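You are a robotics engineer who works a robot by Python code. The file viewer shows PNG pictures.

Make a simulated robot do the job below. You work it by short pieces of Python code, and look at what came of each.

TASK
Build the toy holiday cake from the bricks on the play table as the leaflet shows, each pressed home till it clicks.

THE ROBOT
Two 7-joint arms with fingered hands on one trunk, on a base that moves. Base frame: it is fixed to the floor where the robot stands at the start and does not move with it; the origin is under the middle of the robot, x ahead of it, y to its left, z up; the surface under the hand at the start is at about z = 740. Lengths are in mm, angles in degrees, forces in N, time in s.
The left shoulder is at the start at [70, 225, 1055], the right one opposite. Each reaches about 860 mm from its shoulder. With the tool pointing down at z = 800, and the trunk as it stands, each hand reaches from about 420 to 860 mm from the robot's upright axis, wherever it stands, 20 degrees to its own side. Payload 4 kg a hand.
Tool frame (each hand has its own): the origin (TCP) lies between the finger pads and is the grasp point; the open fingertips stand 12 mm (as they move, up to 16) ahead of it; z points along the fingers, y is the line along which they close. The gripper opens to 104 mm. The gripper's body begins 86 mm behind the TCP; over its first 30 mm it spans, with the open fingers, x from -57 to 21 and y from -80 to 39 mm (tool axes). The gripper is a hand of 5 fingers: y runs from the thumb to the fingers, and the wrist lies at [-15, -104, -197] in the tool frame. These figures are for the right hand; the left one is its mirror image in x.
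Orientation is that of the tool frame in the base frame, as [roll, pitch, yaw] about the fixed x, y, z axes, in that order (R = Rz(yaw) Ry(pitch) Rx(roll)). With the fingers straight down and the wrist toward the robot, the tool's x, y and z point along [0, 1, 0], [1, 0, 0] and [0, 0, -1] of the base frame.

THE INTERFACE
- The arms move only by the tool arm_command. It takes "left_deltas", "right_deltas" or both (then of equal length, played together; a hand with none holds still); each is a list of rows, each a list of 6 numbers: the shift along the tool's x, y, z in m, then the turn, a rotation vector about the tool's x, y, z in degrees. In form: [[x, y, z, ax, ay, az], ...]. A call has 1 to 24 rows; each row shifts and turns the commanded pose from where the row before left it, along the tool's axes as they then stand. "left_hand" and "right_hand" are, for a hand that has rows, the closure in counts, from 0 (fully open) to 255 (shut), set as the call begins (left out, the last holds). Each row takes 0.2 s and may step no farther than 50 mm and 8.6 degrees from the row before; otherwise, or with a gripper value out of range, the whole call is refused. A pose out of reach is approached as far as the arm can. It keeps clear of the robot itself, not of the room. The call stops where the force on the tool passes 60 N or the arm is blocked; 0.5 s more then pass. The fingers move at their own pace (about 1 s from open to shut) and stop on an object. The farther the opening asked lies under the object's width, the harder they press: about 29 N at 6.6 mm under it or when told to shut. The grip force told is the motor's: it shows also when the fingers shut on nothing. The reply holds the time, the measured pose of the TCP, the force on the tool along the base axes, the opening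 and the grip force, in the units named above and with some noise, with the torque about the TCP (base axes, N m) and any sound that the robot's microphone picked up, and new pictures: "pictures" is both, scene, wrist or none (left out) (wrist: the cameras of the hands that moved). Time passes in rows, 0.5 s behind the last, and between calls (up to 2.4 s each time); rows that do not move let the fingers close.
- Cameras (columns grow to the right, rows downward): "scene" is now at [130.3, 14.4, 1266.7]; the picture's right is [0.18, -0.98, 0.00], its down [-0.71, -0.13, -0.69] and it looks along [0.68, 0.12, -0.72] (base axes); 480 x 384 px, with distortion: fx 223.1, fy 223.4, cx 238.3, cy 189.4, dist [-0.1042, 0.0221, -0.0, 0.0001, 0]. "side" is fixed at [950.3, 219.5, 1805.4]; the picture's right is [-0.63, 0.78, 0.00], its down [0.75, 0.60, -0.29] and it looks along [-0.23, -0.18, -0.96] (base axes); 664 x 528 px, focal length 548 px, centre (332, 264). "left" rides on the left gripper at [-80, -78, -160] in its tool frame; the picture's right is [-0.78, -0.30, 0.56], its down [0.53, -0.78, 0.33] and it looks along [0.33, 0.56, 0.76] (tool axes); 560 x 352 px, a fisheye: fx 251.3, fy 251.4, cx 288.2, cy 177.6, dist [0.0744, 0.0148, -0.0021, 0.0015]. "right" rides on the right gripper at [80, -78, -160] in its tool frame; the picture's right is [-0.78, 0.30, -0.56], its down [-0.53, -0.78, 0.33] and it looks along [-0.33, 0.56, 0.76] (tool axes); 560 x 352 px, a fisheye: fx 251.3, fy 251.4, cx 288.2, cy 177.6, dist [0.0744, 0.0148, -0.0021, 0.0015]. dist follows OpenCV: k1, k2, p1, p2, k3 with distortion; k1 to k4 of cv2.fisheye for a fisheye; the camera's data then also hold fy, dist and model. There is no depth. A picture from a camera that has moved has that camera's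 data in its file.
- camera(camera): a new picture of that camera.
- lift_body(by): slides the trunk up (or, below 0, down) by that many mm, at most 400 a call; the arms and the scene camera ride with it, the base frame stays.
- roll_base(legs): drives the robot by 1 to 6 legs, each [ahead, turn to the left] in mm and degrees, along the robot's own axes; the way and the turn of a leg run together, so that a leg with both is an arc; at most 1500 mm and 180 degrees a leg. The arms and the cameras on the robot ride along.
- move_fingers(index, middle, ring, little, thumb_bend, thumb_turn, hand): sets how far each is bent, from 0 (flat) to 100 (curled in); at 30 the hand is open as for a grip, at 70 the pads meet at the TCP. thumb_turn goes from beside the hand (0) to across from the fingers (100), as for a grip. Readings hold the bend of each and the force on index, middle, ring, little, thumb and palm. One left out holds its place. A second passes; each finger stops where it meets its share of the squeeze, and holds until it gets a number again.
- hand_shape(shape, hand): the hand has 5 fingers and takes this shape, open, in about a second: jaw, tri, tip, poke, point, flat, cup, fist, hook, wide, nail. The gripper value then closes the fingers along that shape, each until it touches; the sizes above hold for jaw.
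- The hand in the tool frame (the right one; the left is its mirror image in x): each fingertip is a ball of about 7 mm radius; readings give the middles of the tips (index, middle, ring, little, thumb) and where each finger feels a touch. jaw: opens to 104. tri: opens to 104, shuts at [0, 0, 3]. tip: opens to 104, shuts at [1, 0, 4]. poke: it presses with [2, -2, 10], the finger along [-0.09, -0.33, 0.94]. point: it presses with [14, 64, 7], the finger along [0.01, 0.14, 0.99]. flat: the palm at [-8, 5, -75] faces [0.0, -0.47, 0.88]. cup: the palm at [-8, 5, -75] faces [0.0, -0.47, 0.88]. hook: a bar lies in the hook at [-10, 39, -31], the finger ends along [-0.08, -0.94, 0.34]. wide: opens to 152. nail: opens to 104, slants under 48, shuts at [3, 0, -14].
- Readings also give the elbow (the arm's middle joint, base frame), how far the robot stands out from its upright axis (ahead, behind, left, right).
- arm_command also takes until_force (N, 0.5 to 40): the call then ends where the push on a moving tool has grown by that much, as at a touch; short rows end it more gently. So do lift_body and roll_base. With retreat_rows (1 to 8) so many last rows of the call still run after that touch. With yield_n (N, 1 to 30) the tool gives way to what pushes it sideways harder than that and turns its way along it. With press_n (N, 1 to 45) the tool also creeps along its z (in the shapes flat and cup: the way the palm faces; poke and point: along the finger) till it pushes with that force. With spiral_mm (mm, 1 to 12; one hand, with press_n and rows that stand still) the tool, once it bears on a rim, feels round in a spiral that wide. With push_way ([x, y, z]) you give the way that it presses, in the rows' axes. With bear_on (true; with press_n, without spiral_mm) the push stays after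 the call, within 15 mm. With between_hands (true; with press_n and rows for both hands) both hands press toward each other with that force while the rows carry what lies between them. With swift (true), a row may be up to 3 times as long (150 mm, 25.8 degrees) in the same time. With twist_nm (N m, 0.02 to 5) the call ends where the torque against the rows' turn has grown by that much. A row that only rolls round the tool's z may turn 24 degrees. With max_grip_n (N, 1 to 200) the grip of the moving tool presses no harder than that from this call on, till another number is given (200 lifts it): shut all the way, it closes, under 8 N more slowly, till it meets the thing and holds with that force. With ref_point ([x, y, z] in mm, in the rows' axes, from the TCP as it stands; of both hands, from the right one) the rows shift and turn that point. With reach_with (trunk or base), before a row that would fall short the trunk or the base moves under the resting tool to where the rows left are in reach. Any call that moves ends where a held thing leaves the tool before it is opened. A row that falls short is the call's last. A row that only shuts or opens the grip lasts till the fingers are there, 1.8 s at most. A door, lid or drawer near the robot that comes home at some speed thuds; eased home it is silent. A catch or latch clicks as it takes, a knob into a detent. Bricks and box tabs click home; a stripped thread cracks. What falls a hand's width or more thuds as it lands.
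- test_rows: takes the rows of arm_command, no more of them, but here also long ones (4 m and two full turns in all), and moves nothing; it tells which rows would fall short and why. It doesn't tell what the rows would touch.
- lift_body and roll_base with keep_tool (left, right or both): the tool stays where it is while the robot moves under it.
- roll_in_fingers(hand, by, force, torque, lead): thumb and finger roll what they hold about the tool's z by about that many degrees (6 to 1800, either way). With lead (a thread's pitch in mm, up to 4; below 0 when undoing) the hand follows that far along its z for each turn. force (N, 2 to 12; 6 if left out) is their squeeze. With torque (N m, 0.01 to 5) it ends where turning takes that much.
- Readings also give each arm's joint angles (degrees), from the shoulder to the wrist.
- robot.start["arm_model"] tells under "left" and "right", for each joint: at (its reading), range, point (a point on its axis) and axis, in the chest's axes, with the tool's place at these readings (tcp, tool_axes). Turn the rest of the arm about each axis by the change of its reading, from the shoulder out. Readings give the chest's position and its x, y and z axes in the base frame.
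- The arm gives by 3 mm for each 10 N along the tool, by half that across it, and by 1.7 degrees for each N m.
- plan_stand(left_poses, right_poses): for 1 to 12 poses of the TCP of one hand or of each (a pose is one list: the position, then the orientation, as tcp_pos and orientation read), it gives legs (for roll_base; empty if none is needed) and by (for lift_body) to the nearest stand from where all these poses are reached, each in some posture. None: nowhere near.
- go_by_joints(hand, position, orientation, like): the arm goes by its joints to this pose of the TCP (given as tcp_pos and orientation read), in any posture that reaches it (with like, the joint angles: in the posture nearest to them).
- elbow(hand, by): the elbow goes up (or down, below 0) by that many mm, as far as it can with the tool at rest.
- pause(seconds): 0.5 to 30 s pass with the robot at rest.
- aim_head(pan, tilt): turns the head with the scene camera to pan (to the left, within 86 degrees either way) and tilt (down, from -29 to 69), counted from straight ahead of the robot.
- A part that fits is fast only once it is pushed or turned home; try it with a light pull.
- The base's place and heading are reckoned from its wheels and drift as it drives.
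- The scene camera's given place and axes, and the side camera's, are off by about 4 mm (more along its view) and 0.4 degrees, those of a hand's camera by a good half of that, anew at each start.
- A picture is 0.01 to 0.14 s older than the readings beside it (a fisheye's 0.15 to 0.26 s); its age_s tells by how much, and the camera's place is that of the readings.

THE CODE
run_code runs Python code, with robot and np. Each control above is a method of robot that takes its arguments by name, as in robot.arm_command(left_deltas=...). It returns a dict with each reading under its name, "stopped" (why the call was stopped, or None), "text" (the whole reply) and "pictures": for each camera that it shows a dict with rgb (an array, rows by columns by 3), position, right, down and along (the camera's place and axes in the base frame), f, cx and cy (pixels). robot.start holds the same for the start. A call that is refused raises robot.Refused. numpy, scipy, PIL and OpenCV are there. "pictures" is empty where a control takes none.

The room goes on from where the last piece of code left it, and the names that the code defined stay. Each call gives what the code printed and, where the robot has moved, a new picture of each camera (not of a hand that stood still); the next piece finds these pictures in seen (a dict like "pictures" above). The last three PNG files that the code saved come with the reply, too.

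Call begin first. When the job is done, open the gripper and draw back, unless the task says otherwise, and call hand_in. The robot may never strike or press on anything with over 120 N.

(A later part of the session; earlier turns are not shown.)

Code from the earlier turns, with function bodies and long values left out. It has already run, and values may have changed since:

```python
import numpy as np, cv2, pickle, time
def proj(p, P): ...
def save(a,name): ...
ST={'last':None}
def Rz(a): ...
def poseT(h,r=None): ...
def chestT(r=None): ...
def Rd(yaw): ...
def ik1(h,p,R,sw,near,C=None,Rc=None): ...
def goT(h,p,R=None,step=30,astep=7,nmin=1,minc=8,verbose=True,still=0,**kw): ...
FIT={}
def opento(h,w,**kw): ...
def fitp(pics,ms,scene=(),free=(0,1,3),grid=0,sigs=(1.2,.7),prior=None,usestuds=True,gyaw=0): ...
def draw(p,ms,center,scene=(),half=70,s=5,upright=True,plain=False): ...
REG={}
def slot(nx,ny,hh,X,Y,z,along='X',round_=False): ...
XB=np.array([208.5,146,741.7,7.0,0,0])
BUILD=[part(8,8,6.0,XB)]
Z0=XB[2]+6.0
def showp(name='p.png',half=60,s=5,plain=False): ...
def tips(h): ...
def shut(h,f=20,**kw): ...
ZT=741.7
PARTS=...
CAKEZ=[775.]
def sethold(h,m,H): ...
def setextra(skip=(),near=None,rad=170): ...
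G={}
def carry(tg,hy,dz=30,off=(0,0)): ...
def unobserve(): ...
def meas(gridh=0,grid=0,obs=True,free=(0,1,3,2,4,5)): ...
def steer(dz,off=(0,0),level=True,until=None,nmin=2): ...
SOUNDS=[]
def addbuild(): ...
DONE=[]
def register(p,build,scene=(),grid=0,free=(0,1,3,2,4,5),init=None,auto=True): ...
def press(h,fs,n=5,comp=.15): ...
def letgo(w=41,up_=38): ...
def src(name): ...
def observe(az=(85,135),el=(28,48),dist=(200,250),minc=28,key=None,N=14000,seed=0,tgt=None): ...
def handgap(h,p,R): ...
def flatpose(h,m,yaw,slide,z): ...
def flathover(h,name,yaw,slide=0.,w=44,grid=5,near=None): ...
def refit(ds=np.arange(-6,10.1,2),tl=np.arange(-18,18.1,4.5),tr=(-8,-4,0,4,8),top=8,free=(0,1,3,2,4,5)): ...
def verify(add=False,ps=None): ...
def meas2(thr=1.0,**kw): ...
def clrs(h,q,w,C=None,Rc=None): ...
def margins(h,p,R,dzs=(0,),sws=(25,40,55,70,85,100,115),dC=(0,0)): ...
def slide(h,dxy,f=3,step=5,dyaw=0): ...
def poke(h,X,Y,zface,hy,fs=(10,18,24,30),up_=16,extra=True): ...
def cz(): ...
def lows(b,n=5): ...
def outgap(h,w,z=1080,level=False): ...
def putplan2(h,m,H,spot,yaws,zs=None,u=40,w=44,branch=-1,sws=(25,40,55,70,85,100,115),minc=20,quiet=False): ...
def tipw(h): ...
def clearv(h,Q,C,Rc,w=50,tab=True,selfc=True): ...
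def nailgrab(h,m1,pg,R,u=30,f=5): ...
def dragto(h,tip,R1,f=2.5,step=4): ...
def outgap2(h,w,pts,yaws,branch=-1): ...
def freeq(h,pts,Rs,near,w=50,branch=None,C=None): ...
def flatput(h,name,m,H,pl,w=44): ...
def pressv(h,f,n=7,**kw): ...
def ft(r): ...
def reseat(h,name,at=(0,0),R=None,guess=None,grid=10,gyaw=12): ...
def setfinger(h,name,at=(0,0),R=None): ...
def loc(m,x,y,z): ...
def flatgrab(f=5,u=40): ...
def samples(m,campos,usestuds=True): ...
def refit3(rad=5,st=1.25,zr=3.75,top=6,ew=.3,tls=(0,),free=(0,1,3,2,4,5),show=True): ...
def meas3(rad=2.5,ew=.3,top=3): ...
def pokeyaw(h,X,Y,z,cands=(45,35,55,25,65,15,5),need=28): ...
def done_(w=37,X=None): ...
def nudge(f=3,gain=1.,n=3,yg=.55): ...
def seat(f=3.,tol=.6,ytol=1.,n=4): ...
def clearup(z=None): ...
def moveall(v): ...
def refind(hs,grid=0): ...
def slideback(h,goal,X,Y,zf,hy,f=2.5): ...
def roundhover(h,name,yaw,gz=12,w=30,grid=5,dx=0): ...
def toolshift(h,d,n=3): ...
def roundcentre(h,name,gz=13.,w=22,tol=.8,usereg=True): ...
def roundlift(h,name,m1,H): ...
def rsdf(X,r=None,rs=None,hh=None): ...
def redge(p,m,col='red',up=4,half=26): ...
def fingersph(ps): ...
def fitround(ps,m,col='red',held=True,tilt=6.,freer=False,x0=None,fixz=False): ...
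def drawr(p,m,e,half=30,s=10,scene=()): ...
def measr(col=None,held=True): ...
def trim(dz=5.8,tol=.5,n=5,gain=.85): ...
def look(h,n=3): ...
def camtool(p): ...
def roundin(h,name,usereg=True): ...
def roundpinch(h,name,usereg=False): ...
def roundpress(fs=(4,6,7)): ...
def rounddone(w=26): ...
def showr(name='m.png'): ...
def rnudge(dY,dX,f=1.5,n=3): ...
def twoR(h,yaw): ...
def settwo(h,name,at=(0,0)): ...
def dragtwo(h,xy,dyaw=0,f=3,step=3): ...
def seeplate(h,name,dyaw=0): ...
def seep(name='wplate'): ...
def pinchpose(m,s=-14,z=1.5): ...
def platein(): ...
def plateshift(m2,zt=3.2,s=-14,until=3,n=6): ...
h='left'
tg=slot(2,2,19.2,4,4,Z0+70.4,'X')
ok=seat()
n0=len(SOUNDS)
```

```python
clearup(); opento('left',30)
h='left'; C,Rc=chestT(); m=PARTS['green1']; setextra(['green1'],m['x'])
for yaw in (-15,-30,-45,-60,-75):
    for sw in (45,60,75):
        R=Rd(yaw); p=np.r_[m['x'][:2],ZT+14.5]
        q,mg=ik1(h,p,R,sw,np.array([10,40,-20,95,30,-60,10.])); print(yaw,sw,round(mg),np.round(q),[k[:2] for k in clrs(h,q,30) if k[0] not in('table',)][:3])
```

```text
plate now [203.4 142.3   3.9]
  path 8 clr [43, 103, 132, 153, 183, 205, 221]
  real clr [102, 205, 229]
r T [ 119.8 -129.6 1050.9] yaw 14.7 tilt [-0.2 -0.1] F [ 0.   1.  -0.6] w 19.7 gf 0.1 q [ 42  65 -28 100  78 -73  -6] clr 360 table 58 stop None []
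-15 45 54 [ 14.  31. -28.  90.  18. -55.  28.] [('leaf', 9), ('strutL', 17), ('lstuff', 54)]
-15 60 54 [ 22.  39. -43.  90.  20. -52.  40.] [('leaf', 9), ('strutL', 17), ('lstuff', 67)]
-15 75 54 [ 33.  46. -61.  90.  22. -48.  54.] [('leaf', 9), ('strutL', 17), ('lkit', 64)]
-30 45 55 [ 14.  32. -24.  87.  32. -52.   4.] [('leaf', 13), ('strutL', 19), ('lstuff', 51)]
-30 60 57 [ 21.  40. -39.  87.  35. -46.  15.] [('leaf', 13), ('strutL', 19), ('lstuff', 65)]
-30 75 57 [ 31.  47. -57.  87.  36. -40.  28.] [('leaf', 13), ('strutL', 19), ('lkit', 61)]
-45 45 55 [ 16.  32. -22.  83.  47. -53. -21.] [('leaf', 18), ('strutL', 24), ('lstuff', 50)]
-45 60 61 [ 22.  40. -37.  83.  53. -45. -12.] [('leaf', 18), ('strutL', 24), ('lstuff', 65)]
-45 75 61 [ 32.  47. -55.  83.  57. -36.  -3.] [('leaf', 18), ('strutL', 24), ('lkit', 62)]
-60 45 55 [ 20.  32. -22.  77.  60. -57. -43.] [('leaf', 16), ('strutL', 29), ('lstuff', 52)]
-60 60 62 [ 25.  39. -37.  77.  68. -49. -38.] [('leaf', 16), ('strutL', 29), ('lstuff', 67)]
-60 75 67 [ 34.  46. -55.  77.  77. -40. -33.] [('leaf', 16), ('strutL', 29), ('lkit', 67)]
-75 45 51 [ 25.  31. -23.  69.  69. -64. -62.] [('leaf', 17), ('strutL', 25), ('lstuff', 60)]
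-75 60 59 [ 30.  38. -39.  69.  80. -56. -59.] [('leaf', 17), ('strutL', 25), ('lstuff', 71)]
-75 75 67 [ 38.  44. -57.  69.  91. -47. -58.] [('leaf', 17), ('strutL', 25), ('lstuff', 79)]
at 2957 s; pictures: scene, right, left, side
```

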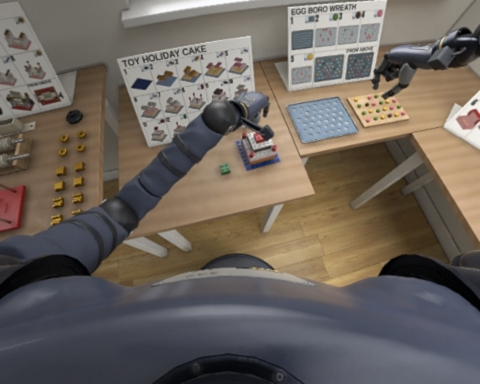

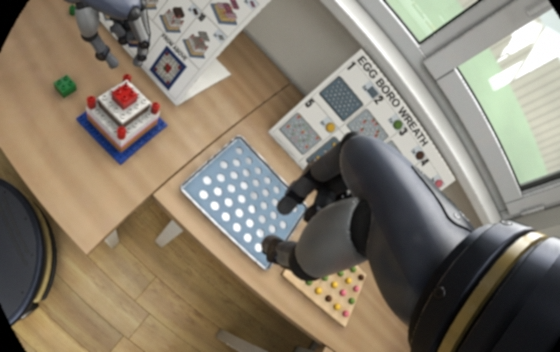

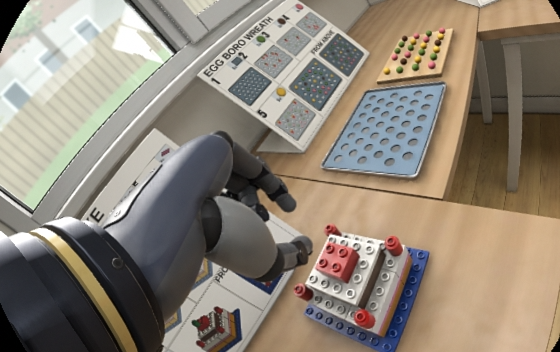

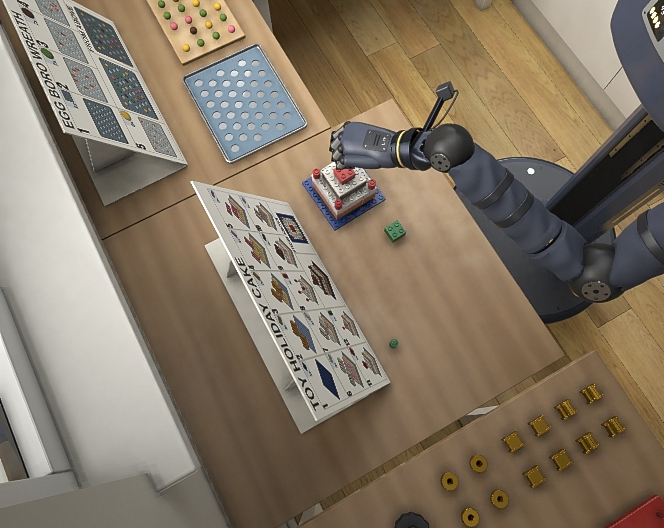

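```python
m1=roundhover('left','green1',-47,gz=11.5,sws=(55,65))
m1,H=roundcentre('left','green1',usereg=False,w=24)
```

```text
path 8 clr [46, 40, 40, 46, 60, 42, 28]
  real clr [47, 45, 46, 74, 60, 43, 28]
l T [275.7 470.2 796.8] yaw -47.2 tilt [0.2 0. ] F [-0.6 -0.1  0.7] w 30.7 gf 0.0 q [ 26  46 -42  88  56 -47  -9] clr 37 leaf 34 stop None []
  part [278.8 469.7 741.7   0. ] moved [4.  0.1 0. ] s 1.24 [83]
  grasp clr (13.9, 'leaf', 34)
Traceback (most recent call last):
  File "code300", line 1, in <module>
    m1=roundhover('left','green1',-47,gz=11.5,sws=(55,65))
RuntimeError: tight
at 2964 s; pictures: scene, left, side, p.png
```

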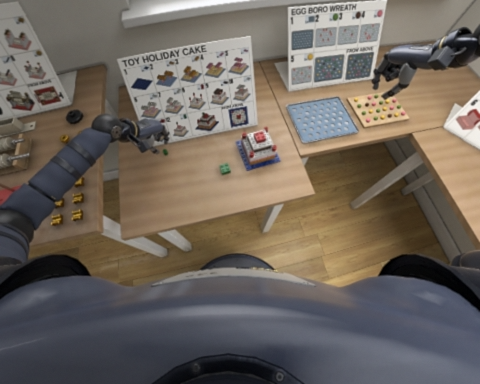

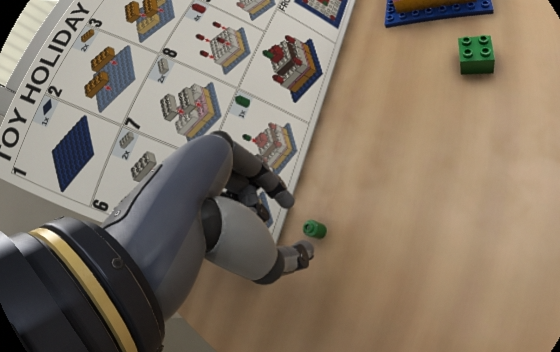

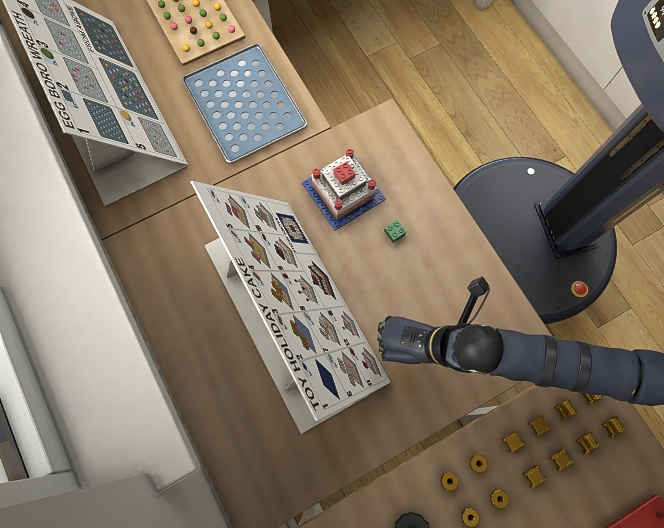

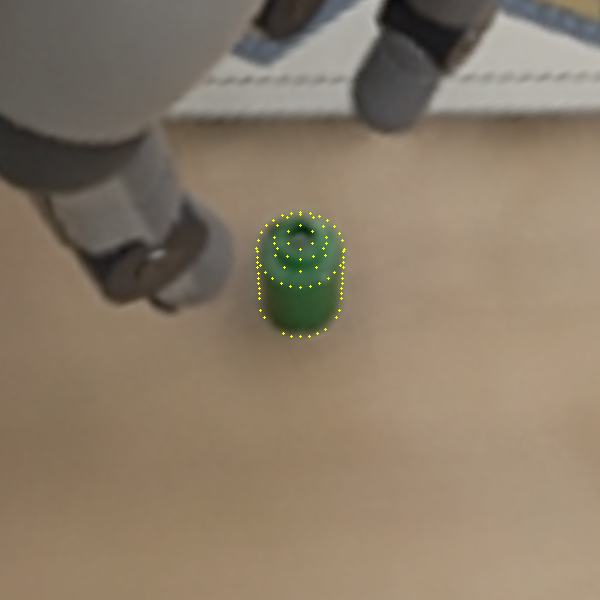

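```python
p=ST['fp'][0]; PARTS['green1']=ST['fp'][1]
im=cv2.resize(p['rgb'],None,fx=2,fy=2,interpolation=cv2.INTER_CUBIC)
for d,c in ((309,(255,0,0)),(319,(0,255,0)),(329,(0,0,255))):
    for q in proj(p,np.c_[np.full(30,d),np.linspace(300,530,30),np.full(30,ZT)]): cv2.circle(im,(int(q[0]*2+.5),int(q[1]*2+.5)),1,c,-1)
save(cv2.resize(im[100:620,440:800],None,fx=1.8,fy=1.8),'m.png')
s=open('lib21.py').read(); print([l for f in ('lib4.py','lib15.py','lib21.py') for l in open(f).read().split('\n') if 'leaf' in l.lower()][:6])
```

```text
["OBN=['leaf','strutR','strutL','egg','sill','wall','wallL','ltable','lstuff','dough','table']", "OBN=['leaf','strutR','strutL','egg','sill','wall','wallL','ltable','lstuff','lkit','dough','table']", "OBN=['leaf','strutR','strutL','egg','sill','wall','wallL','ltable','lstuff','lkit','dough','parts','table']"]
at 2964 s; pictures: m.png
```

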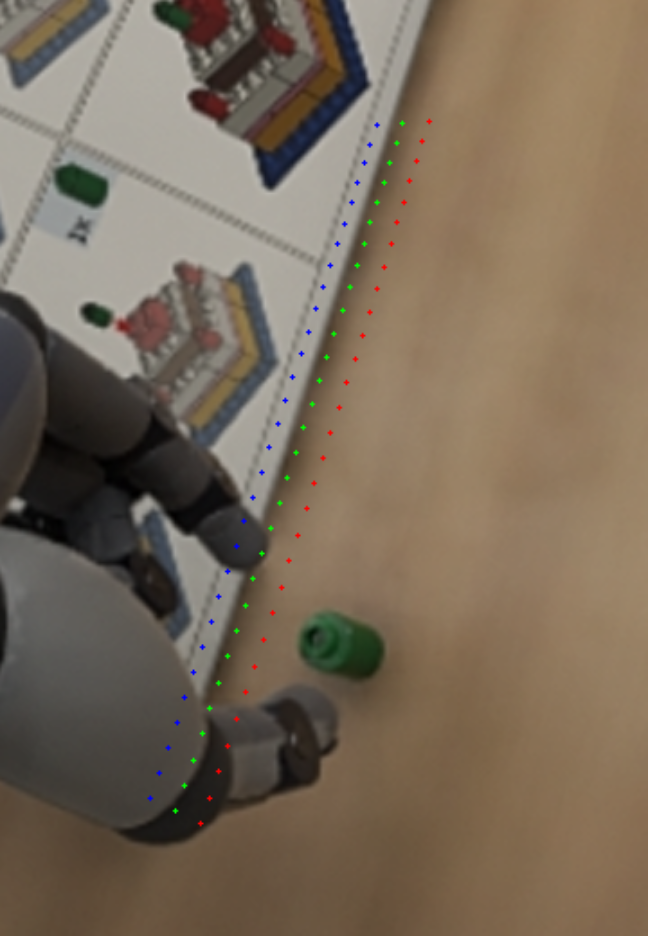

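```python
s=open('lib57.py').read().replace("c[0]<14","c[0]<12").replace("goT(h,p,R,step=4,until_force=4,verbose=False)","goT(h,p,R,step=4,until_force=3,verbose=False,minc=10)")
open('lib63.py','w').write(s); exec(s)
m1=roundhover('left','green1',-47,gz=11.5,sws=(65,))
m1,H=roundcentre('left','green1',usereg=False,w=24)
```

```text
path 2 clr [28]
  real clr [28]
l T [280.1 468.8 796.4] yaw -47.3 tilt [0.2 0. ] F [0.1 0.5 0.6] w 30.7 gf 0.0 q [ 27  45 -42  87  57 -47 -10] clr 34 leaf 34 stop None []
  part [278.  470.  741.7   0. ] moved [-0.8  0.3  0. ] s 1.2 [83]
  grasp clr (14.5, 'leaf', 34)
  part [277.  469.6 741.7   0. ] moved [-1.  -0.4  0. ] s 1.34 [83]
  part [278.6 470.2 741.7   0. ] moved [1.7 0.6 0. ] s 1.11 [70]
  in tool [ 0.5  0.9 12.9] tips [[0.1, 21.5, 4.2], [-0.3, -22.9, 2.9]]
  in tool [ 0.9  0.9 15.5] px [291.8 221. ] s 1.12 tips [[0.1, 21.5, 4.2], [-0.3, -22.9, 2.9]]
  in tool [ 1.  -0.7 16.5] px [293. 223.] s 1.19 tips [[0.0, 19.6, 4.4], [0.1, -19.7, 2.8]]
  in tool [ 0.9 -0.7 16.3] px [293. 223.] s 1.14 tips [[0.0, 19.6, 4.4], [0.1, -19.7, 2.8]]
  in tool [-1.2 -0.4 15.5] px [294.4 221.2] s 1.17 tips [[0.0, 19.6, 4.4], [0.1, -19.7, 2.8]]
  in tool [ 0.  -0.3 15.9] px [293.4 222. ] s 1.11 tips [[0.0, 19.6, 4.4], [0.1, -19.7, 2.8]]
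at 2976 s; pictures: scene, left, side, p.png, h.png
```

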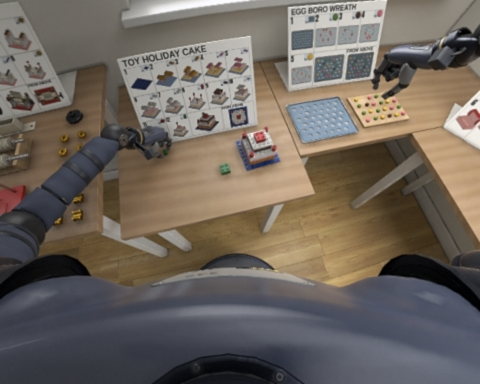

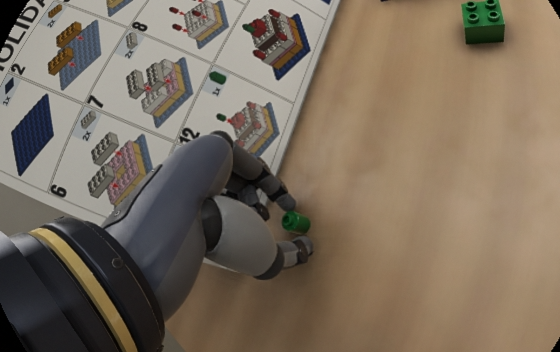

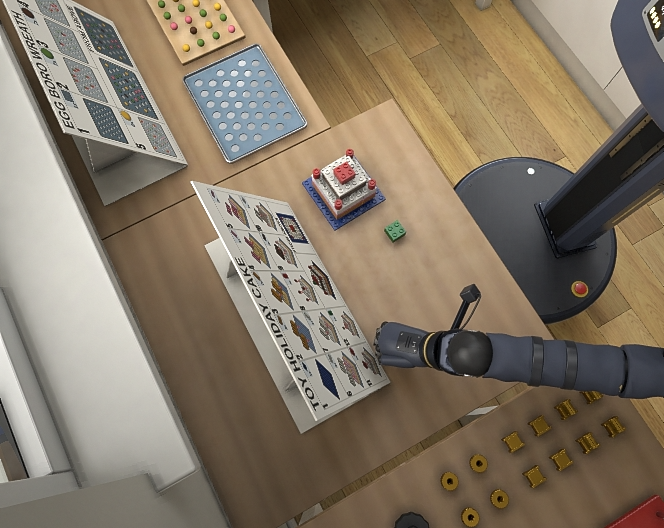

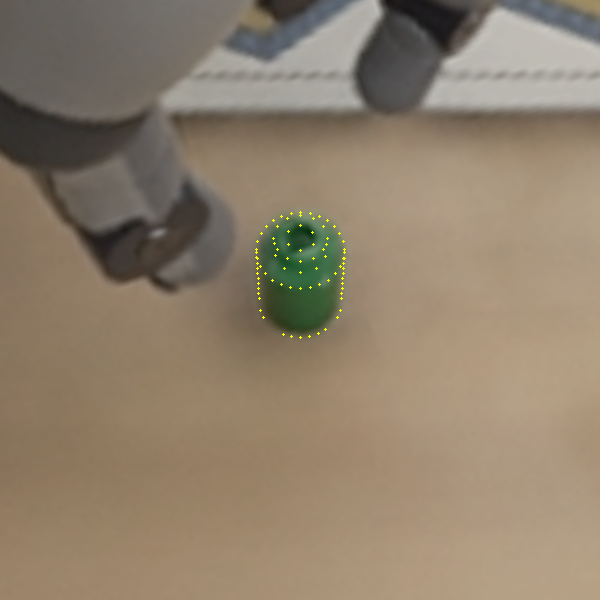

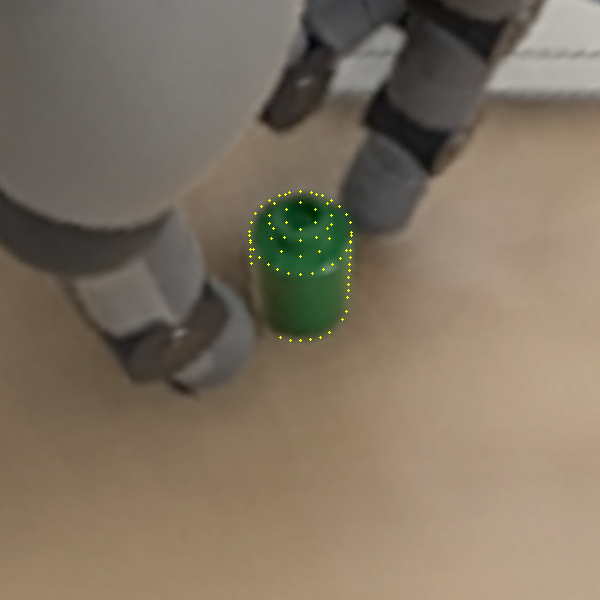

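```python
h='left'; shut(h,4,n=6); roundin(h,'green1',False); shut(h,8,n=4); m1,H=roundin(h,'green1',False); showp('h.png')
t=tips(h); assert 23<t[0,1]-t[1,1]<29 and abs(H[1][0])<3.5
goT(h,poseT(h)[0]+[-10,0,42],step=8,minc=8,verbose=False); sethold(h,m1,H); del PARTS['green1']; G.update(h=h,m=m1,H=H,name='green1',col='green')
tg=slot(1,1,19.2,3.5,3.5,Z0+89.6,'X',True)
carry(tg,-45,dz=24)
observe(az=(205,245),el=(15,32),N=40000,tgt=tg['x'][:3]+[5,-5,-12])
meas(grid=2.5); measr()
```

```text
l T [278.8 469.9 756.2] yaw -46.7 tilt [-0.1  0.2] F [0.1 0.2 0. ] w 9.9 gf 4.1 q [ 26  42 -43  81  56 -42 -13] clr 14 leaf 34 stop None []
  tips [[-0.8, 11.8, 3.9], [0.7, -15.0, 2.9]] [4.1, 0.1, 0.1, 0.0, 4.2, 0.1]
  in tool [ 0.1 -2.5 15.9] px [294.2 224.3] s 1.13 tips [[-0.8, 11.8, 3.9], [0.7, -15.0, 2.9]]
l T [278.8 469.9 756.2] yaw -46.7 tilt [-0.1  0.2] F [0.1 0.3 0. ] w 9.9 gf 7.9 q [ 26  42 -43  81  56 -42 -13] clr 14 leaf 34 stop None []
  tips [[-1.0, 10.6, 4.2], [0.6, -14.3, 3.4]] [8.2, 0.0, 0.0, 0.1, 8.1, 0.0]
  in tool [-0.2 -1.5 15.9] px [294.1 223.2] s 1.2 tips [[-1.0, 10.6, 4.2], [0.6, -14.3, 3.4]]
  path 8 clr [60, 66, 83, 69, 43, 40, 36]
  real clr [66, 82, 86, 68, 42, 47, 35]
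l T [195.9 148.9 895.3] yaw -44.7 tilt [-0.3  0. ] F [ 0.  -0.3  0. ] w 9.4 gf 8.2 q [ 42   6 -55  88  22 -74  27] clr 107 parts 59 stop None []
l T [197.2 147.7 877.4] yaw -45.4 tilt [0.4 0.2] F [-0.4  0.5 -0.2] w 9.4 gf 8.6 q [ 42   6 -55  86  22 -72  26] clr 145 leaf 34 stop None []
  obs c 49 [ 30.  44. -56.  78.   9.  12.  42.] [238.  18. 841.] az/el [218.  24.] 202 los 1.00
  path 8 clr [183, 156, 135, 117, 105, 95, 46]
   step 6 [] F 0.7 [  0.   0.  -1.  -0.  11.   0. -10.] dz chest 1
  real clr [117, 95, 46]
r T [237.4  18.2 841.3] yaw 21.3 tilt [-41.9   0.4] F [-0.3 -0.7 -0.3] w 19.7 gf 0.1 q [ 30  44 -56  78  12  12  39] clr 133 leaf 58 stop None []
  reg [([1.3, 0.6, -0.6, 0.5, 0.1, -0.1], np.float64(1.28), 2398), ([-0.4, 0.9, 0.3, -0.0, 0.0, 0.1], np.float64(1.15), 2845)] held [ 0.6  1.1  1.2  0.  -0.7  2.1] 0.99 [31, 56]
  OFF Y -0.75 X 0.62 dz 26.11 yaw 0.00 tilt -0.3 2.4
   round fit [ 0.5 -0.1 -0.5] tilt [2.  0.6] [] [(49, 0.29), (69, 0.21)]
  OFF Y -0.42 X 1.05 dz 25.95 leanY 0.5 leanX 2.0 H [ 0.7 -1.8 15.2] reg [([1.2, 0.7, -0.9, 0.4], 1.28), ([-0.5, 1.1, 0.3, -0.0], 1.15)]
at 2996 s; pictures: scene, right, left, side, h.png, m.png
```

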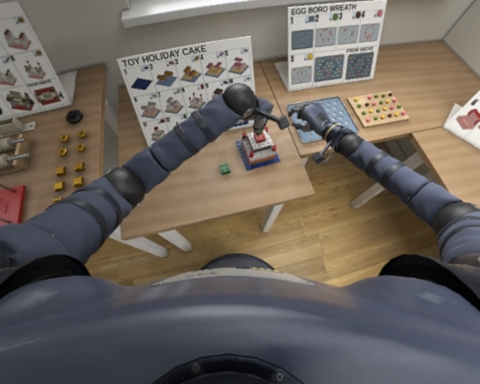

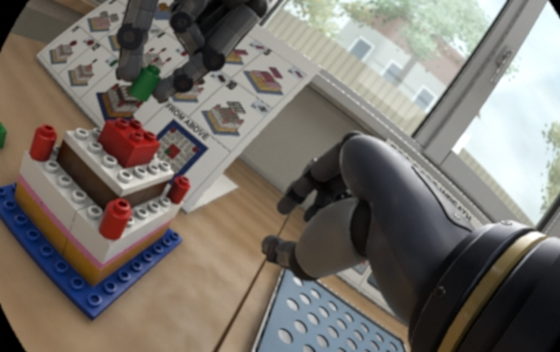

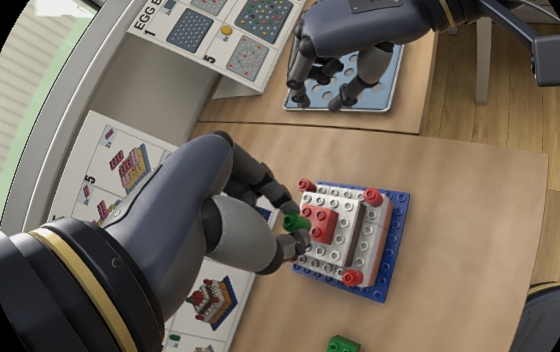

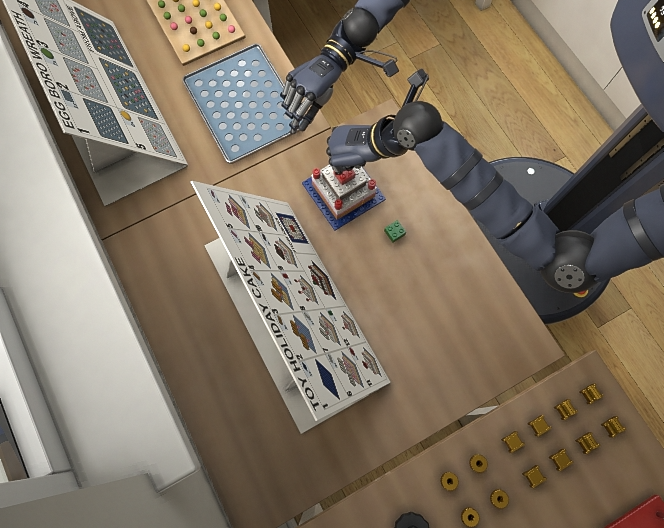

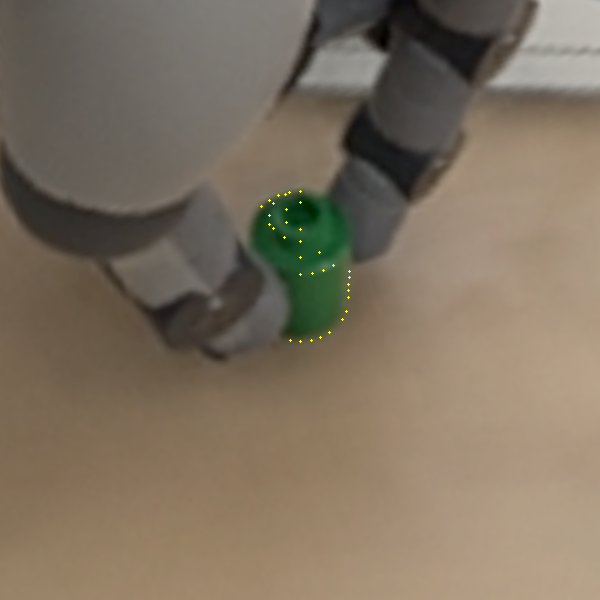

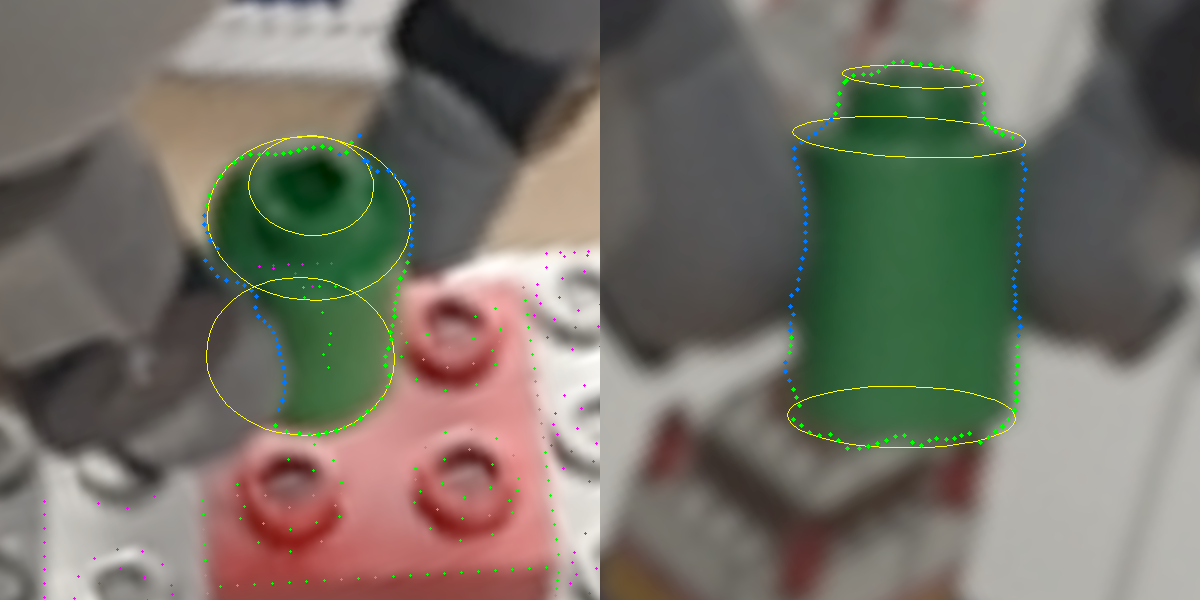

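```python
steer(12); measr(); steer(6.3,level=False,until=3); measr()
print(trim(tol=.6,n=3,gain=.7)); ck=roundpress()
if ck: rounddone()
```

```text
round fit [-1.6  0.3  0.9] tilt [-0.1  0.4] [] [(49, 0.21), (70, 0.19)]
  OFF Y -1.60 X -0.54 dz 12.43 leanY 0.4 leanX -0.1 H [-0.2 -3.2 14.3] reg [([-0.2, 0.6, -1.1, 0.3], 1.28), ([-0.5, 1.1, 0.2, -0.0], 1.15)]
   round fit [ 1.5 -2.1 -1.4] tilt [-0.2 -1.6] [] [(54, 0.17), (87, 0.21)]
  OFF Y 0.24 X -0.49 dz 5.73 leanY -1.6 leanX -0.3 H [-0.6 -0.6 15.8] reg [([-0.6, 0.2, -2.3, 0.3], 1.28), ([-0.6, 1.1, 0.4, -0.0], 1.15)]
True
   pressv 2 tips [[203.6, 141.5, 107.8], [186.1, 159.2, 108.4]] F [-0.   0.3  1.3] [8.2, 0.0, 0.0, 0.0, 8.7, 0.0] w 9.7 
   round fit [0.  1.5 1. ] tilt [ 1.1 -0.5] [] [(55, 0.2), (74, 0.21)]
  OFF Y 0.41 X -0.37 dz 3.37 leanY -0.5 leanX 1.0 H [ 0.4 -1.7 14.7] reg [([0.0, 0.4, -2.2, 0.2], 1.29), ([-0.6, 1.1, 0.4, 0.0], 1.14)]
   pressv 4 tips [[205.2, 142.2, 108.1], [187.6, 159.9, 108.6]] F [-0.2  0.4  3.1] [8.4, 0.0, 0.0, 0.1, 8.8, 0.0] w 9.8 
   >>> heard: click at 3006.0
   pressv 6 tips [[204.1, 139.8, 105.8], [186.7, 159.8, 105.1]] F [0.1 0.8 4. ] [8.5, 0.0, 0.1, 0.0, 10.1, 0.1] w 10.8 
CLICK
   open F [-0.4  0.4  2.2] tips [[0.0, 23.2, 3.9], [0.2, -21.6, 3.0]]
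   (wide search left: 0.85 -> 1.29)
   round fit [ 0.5 -0.   0.8] tilt [-3.5 -1.2] [] [(73, 0.57), (115, 0.25)]
  OFF Y 0.48 X 0.07 dz 0.77 leanY -3.5 leanX 1.2 H [ 0.9  4.8 46. ] reg [([6.9, -4.5, -2.7, 0.0], 1.29), ([5.9, -3.9, 0.3, -0.1], 1.13)]
at 3011 s; pictures: scene, left, side, m.png
```

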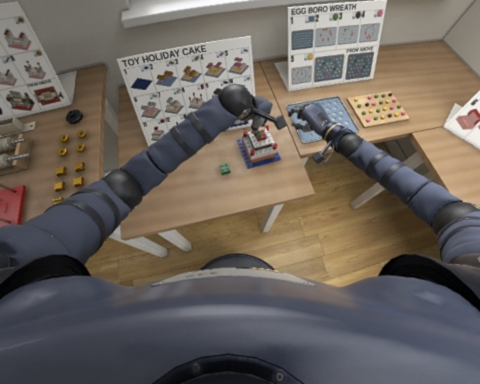

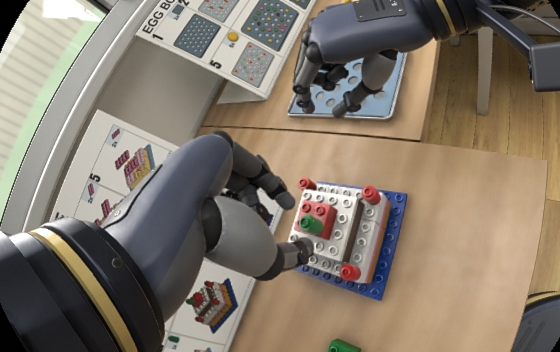

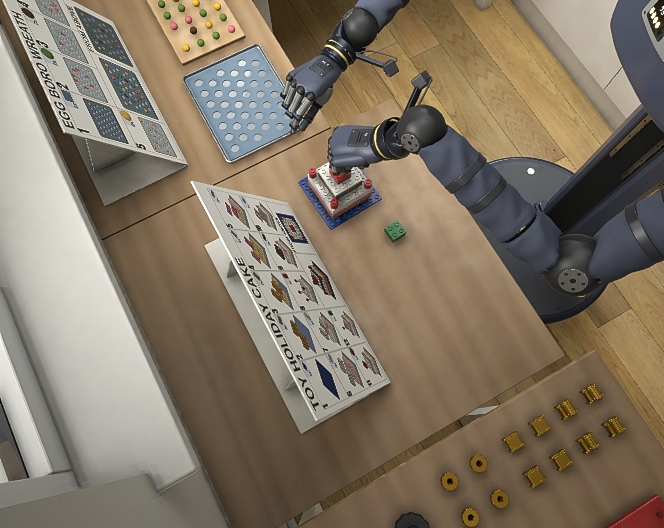

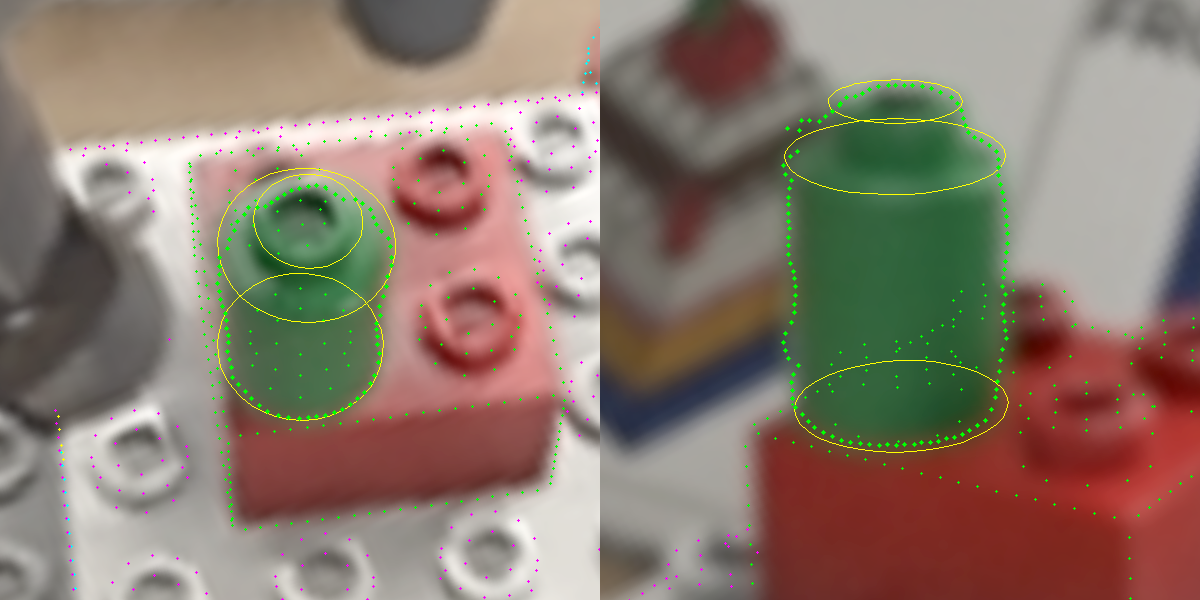

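```python
addbuild(); print(len(BUILD), sum('click' in s[1] for s in SOUNDS), [s for s in SOUNDS if 'click' not in s[1]])
h='left'; p=poseT(h)[0]; goT(h,[p[0]-10,p[1]+40,CAKEZ[0]+70],verbose=False)
G['h']='right'; unobserve()
def inspect(k,name,s=4,half=115):
    p=register(look(k,6),BUILD,init=REG.get(k),auto=False); REG[k]=p['reg']; print(k,np.round(p['regv'],1),p['regs'],np.round(p['position']-np.r_[XB[:2],ZT]))
    save(draw(p,[],np.r_[XB[:2],Z0+50],half=half,s=s,plain=True),name); return p
PI=[inspect('right','a.png')]
G['h']='left'; unobserve(); G['h']='right'
observe(az=(125,150),el=(10,20),dist=(185,220),N=60000,tgt=np.r_[XB[:2],Z0+50])
PI.append(inspect('left','b.png',half=125))
```

```text
plate now [209.9 138.1   3.9]
22 20 []
  path 11 clr [62, 70, 96, 103, 85, 79, 79, 86, 105, 132]
  real clr [70, 84, 128, 158]
l T [ 170.5  519.9 1081. ] yaw -25.1 tilt [ 0.2 -0.1] F [-0.4 -0.4 -0.3] w 26.4 gf 0.0 q [ 41  75 -29 134  67 -79  41] clr 159 lkit 6 stop None []
right [-0.4  0.2  0.1 -0.1  0.1  0.2] 1.15 [-155. -108.  170.]
  path 8 clr [43, 94, 123, 152, 182, 213, 247]
  real clr [95, 214, 265]
r T [ 119.4 -129.4 1051.1] yaw 15.2 tilt [-0.2 -0.1] F [-0.5  0.3  0.2] w 19.7 gf 0.1 q [ 42  65 -28 100  78 -73  -7] clr 359 table 58 stop None []
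  obs c 52 [ 22.  17. -55.  93. -42.  -9. -15.] [219. 149. 927.] az/el [130.  17.] 190 los 0.85
  path 10 clr [127, 96, 72, 61, 61, 67, 69, 66, 52]
  real clr [69, 61, 67, 85, 67, 66, 51]
l T [217.3 149.1 926.9] yaw -111.4 tilt [-44.2  85. ] F [0.8 0.2 0.5] w 26.4 gf 0.0 q [ 22  17 -55  93 -43  -9 -15] clr 71 ltable 6 stop None []
left [-0.  -1.5 -0.2 -0.3  0.3 -0.2] 1.2 [-119.  141.  111.]
at 3030 s; pictures: scene, right, left, side, a.png, b.png
```

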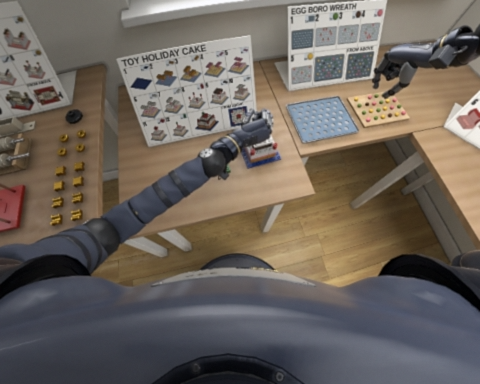

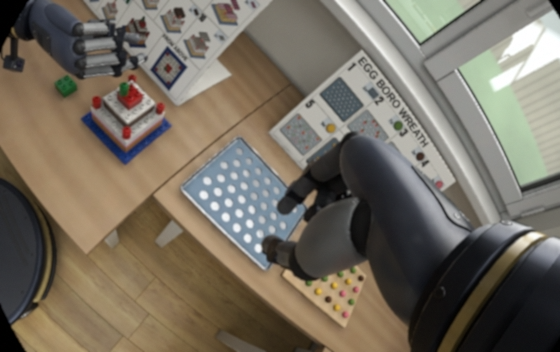

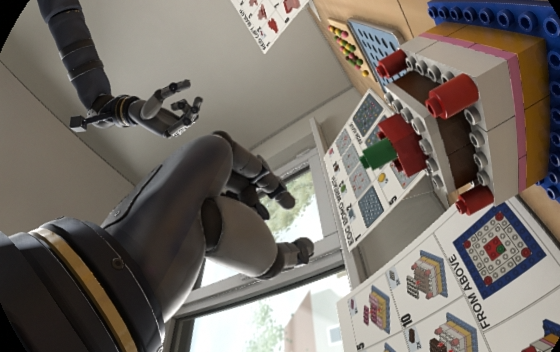

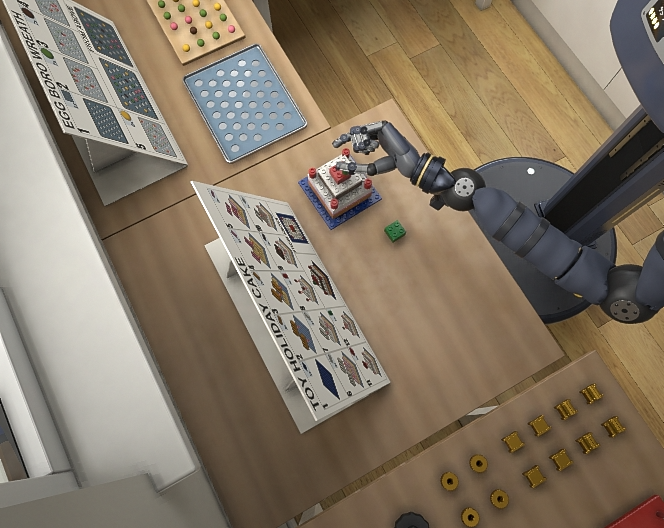

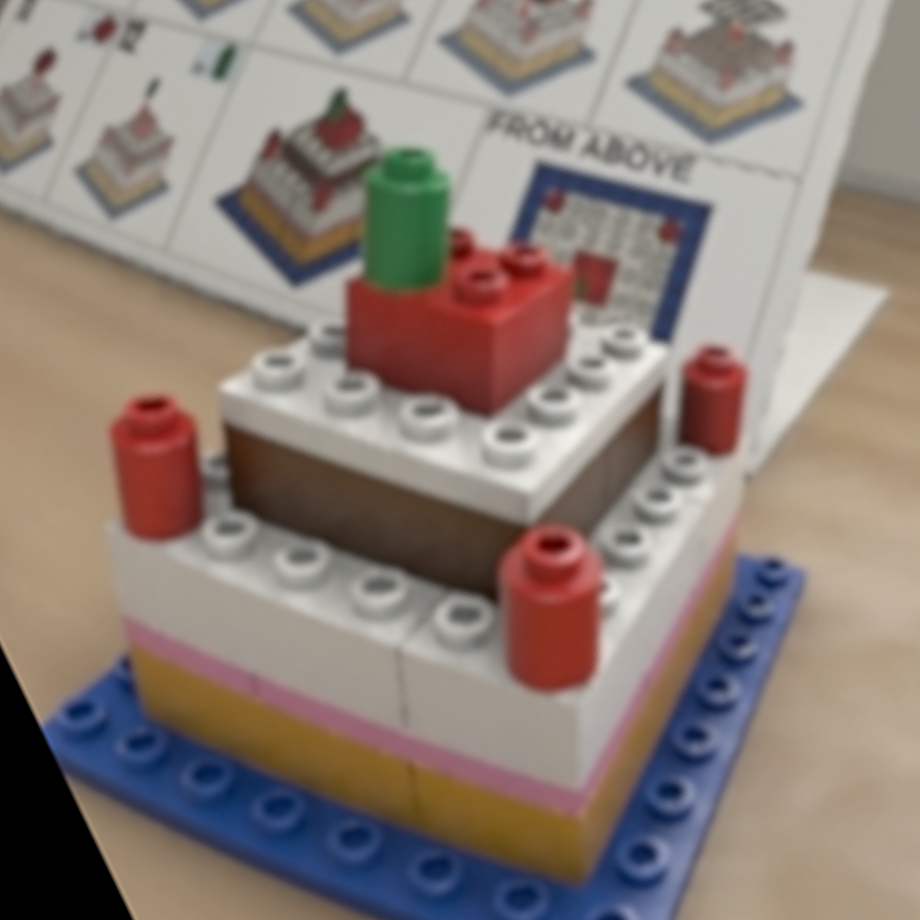

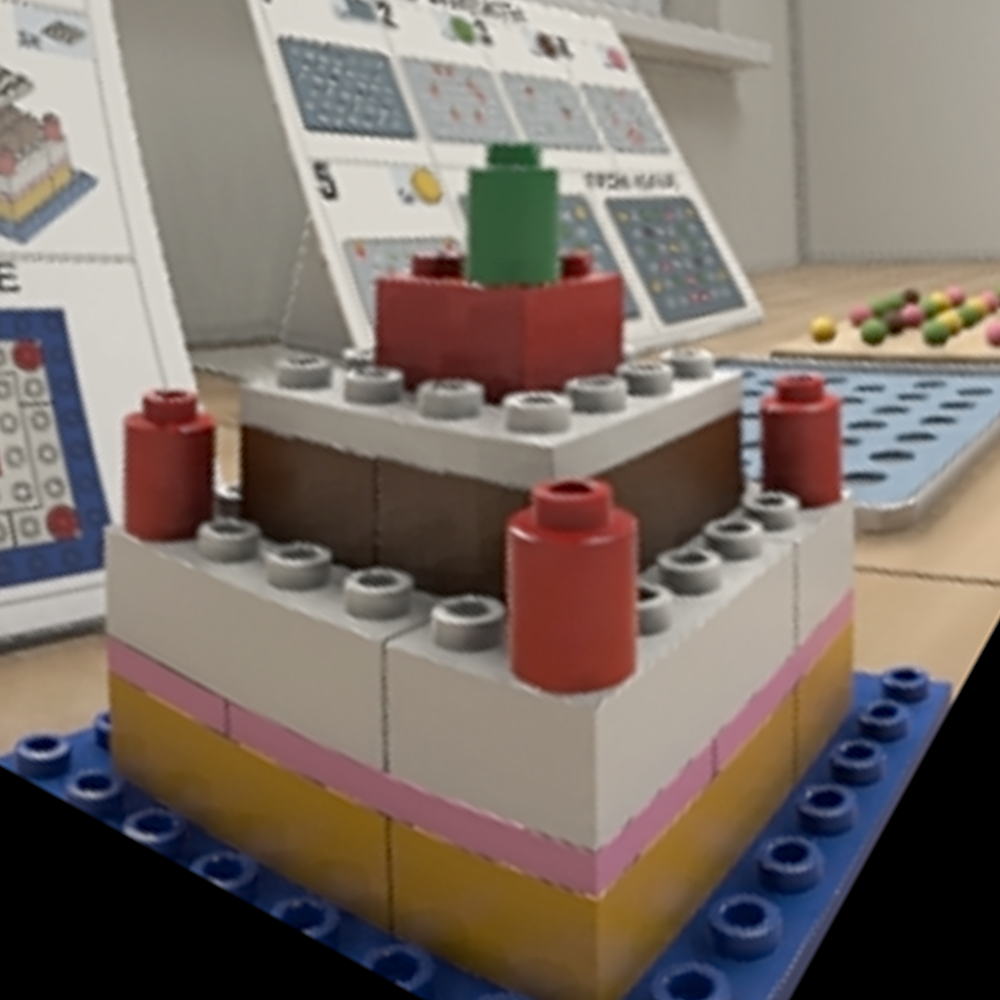

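```python
print(SOUNDS); print([d[0] for d in DONE]); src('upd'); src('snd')
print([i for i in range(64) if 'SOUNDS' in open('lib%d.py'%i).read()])
import os,time
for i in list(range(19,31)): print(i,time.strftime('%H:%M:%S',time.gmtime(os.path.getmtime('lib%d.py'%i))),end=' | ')
print()
for i,m in enumerate(BUILD[1:],1):
    rest=[b for j,b in enumerate(BUILD) if j!=i]
    try:
        m1=fitp(PI,m,rest,free=(2,)); L=(m['x'][:3]-np.r_[XB[:2],0])@Rz(XB[3])
        print(i,'(%.1f,%.1f) z+%.1f'%(4-L[1]/16,4+L[0]/16,m['x'][2]-Z0),'dz %.2f'%(m1['x'][2]-m['x'][2]),FIT['s'],FIT['n'])
    except Exception as e: print(i,'hidden',e)
```

```text
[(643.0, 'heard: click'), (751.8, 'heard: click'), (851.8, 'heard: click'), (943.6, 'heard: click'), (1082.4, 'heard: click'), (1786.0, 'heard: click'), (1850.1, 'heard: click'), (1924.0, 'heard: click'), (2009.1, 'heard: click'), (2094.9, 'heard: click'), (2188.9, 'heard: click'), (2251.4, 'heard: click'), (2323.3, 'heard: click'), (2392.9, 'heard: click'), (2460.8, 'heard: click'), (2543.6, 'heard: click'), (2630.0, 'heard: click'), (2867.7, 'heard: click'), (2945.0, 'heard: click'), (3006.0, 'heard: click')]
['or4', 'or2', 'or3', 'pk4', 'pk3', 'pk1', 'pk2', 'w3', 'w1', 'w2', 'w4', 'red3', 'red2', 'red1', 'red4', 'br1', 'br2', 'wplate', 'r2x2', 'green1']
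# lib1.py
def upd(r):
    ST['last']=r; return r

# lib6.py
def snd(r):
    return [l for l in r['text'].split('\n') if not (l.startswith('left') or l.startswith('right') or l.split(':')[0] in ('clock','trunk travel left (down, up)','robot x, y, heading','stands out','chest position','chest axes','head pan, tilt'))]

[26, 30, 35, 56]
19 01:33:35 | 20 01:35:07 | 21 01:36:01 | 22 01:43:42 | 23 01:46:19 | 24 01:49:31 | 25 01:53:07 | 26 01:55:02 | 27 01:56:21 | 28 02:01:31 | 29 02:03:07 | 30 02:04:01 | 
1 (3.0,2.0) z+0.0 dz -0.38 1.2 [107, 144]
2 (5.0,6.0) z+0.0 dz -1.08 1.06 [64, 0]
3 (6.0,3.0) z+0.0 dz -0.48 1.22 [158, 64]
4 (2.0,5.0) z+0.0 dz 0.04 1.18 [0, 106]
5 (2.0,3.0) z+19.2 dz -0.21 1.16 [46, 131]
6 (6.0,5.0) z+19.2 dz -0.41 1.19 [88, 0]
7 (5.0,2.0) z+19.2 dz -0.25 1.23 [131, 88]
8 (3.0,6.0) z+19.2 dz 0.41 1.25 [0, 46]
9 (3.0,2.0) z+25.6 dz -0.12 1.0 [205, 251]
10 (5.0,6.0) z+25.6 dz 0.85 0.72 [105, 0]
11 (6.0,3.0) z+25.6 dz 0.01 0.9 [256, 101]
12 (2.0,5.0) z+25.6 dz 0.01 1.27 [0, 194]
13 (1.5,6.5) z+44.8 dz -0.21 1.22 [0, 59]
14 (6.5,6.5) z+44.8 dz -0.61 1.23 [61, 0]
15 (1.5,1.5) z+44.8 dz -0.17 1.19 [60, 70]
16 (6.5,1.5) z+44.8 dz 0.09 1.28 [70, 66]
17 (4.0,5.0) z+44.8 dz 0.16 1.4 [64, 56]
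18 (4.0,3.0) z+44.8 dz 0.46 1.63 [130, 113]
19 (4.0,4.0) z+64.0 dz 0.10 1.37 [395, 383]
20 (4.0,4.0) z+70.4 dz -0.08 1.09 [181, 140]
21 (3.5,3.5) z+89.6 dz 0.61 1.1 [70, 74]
at 3030 s; pictures: none, as the robot has not moved
```

```python
p=PI[1]; im=p['rgb'][190:352,400:560]
im=cv2.resize(im,None,fx=6,fy=6,interpolation=cv2.INTER_CUBIC); im=np.ascontiguousarray(np.rot90(im,-1)); save(((im/255.)**.8*255).astype(np.uint8),'a.png')
G['h']='right'; observe(az=(165,195),el=(55,75),dist=(230,280),N=40000,tgt=np.r_[XB[:2],Z0+50])
q=register(look('left',6),BUILD,init=REG.get('left'),auto=False); print(q['regs'])
g=np.linspace(-80,80,800); Xg,Yg=np.meshgrid(g,g); P=np.c_[-Yg.ravel(),-Xg.ravel(),np.zeros(Xg.size)]@Rz(XB[3]).T+np.r_[XB[:2],Z0+44.8]
uv=proj(q,P).astype(np.float32).reshape(800,800,2); save(cv2.remap(q['rgb'],uv[...,0],uv[...,1],cv2.INTER_CUBIC),'b.png')
```

```text
obs c 52 [  83.    3. -109.   77.   35.  -58.   25.] [279. 140. 924.] az/el [173.  61.] 231 los 0.95
  path 10 clr [52, 59, 55, 50, 45, 41, 41, 41, 45]
  real clr [58, 58, 55, 50, 45, 41, 41, 45, 53]
l T [278.3 140.1 924.1] yaw -71.8 tilt [10.6 42.1] F [-0.2  0.3 -0.2] w 26.4 gf 0.0 q [  81    3 -105   77   33  -60   22] clr 106 leaf 58 stop None []
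1.36
at 3039 s; pictures: scene, left, side, a.png, b.png
```

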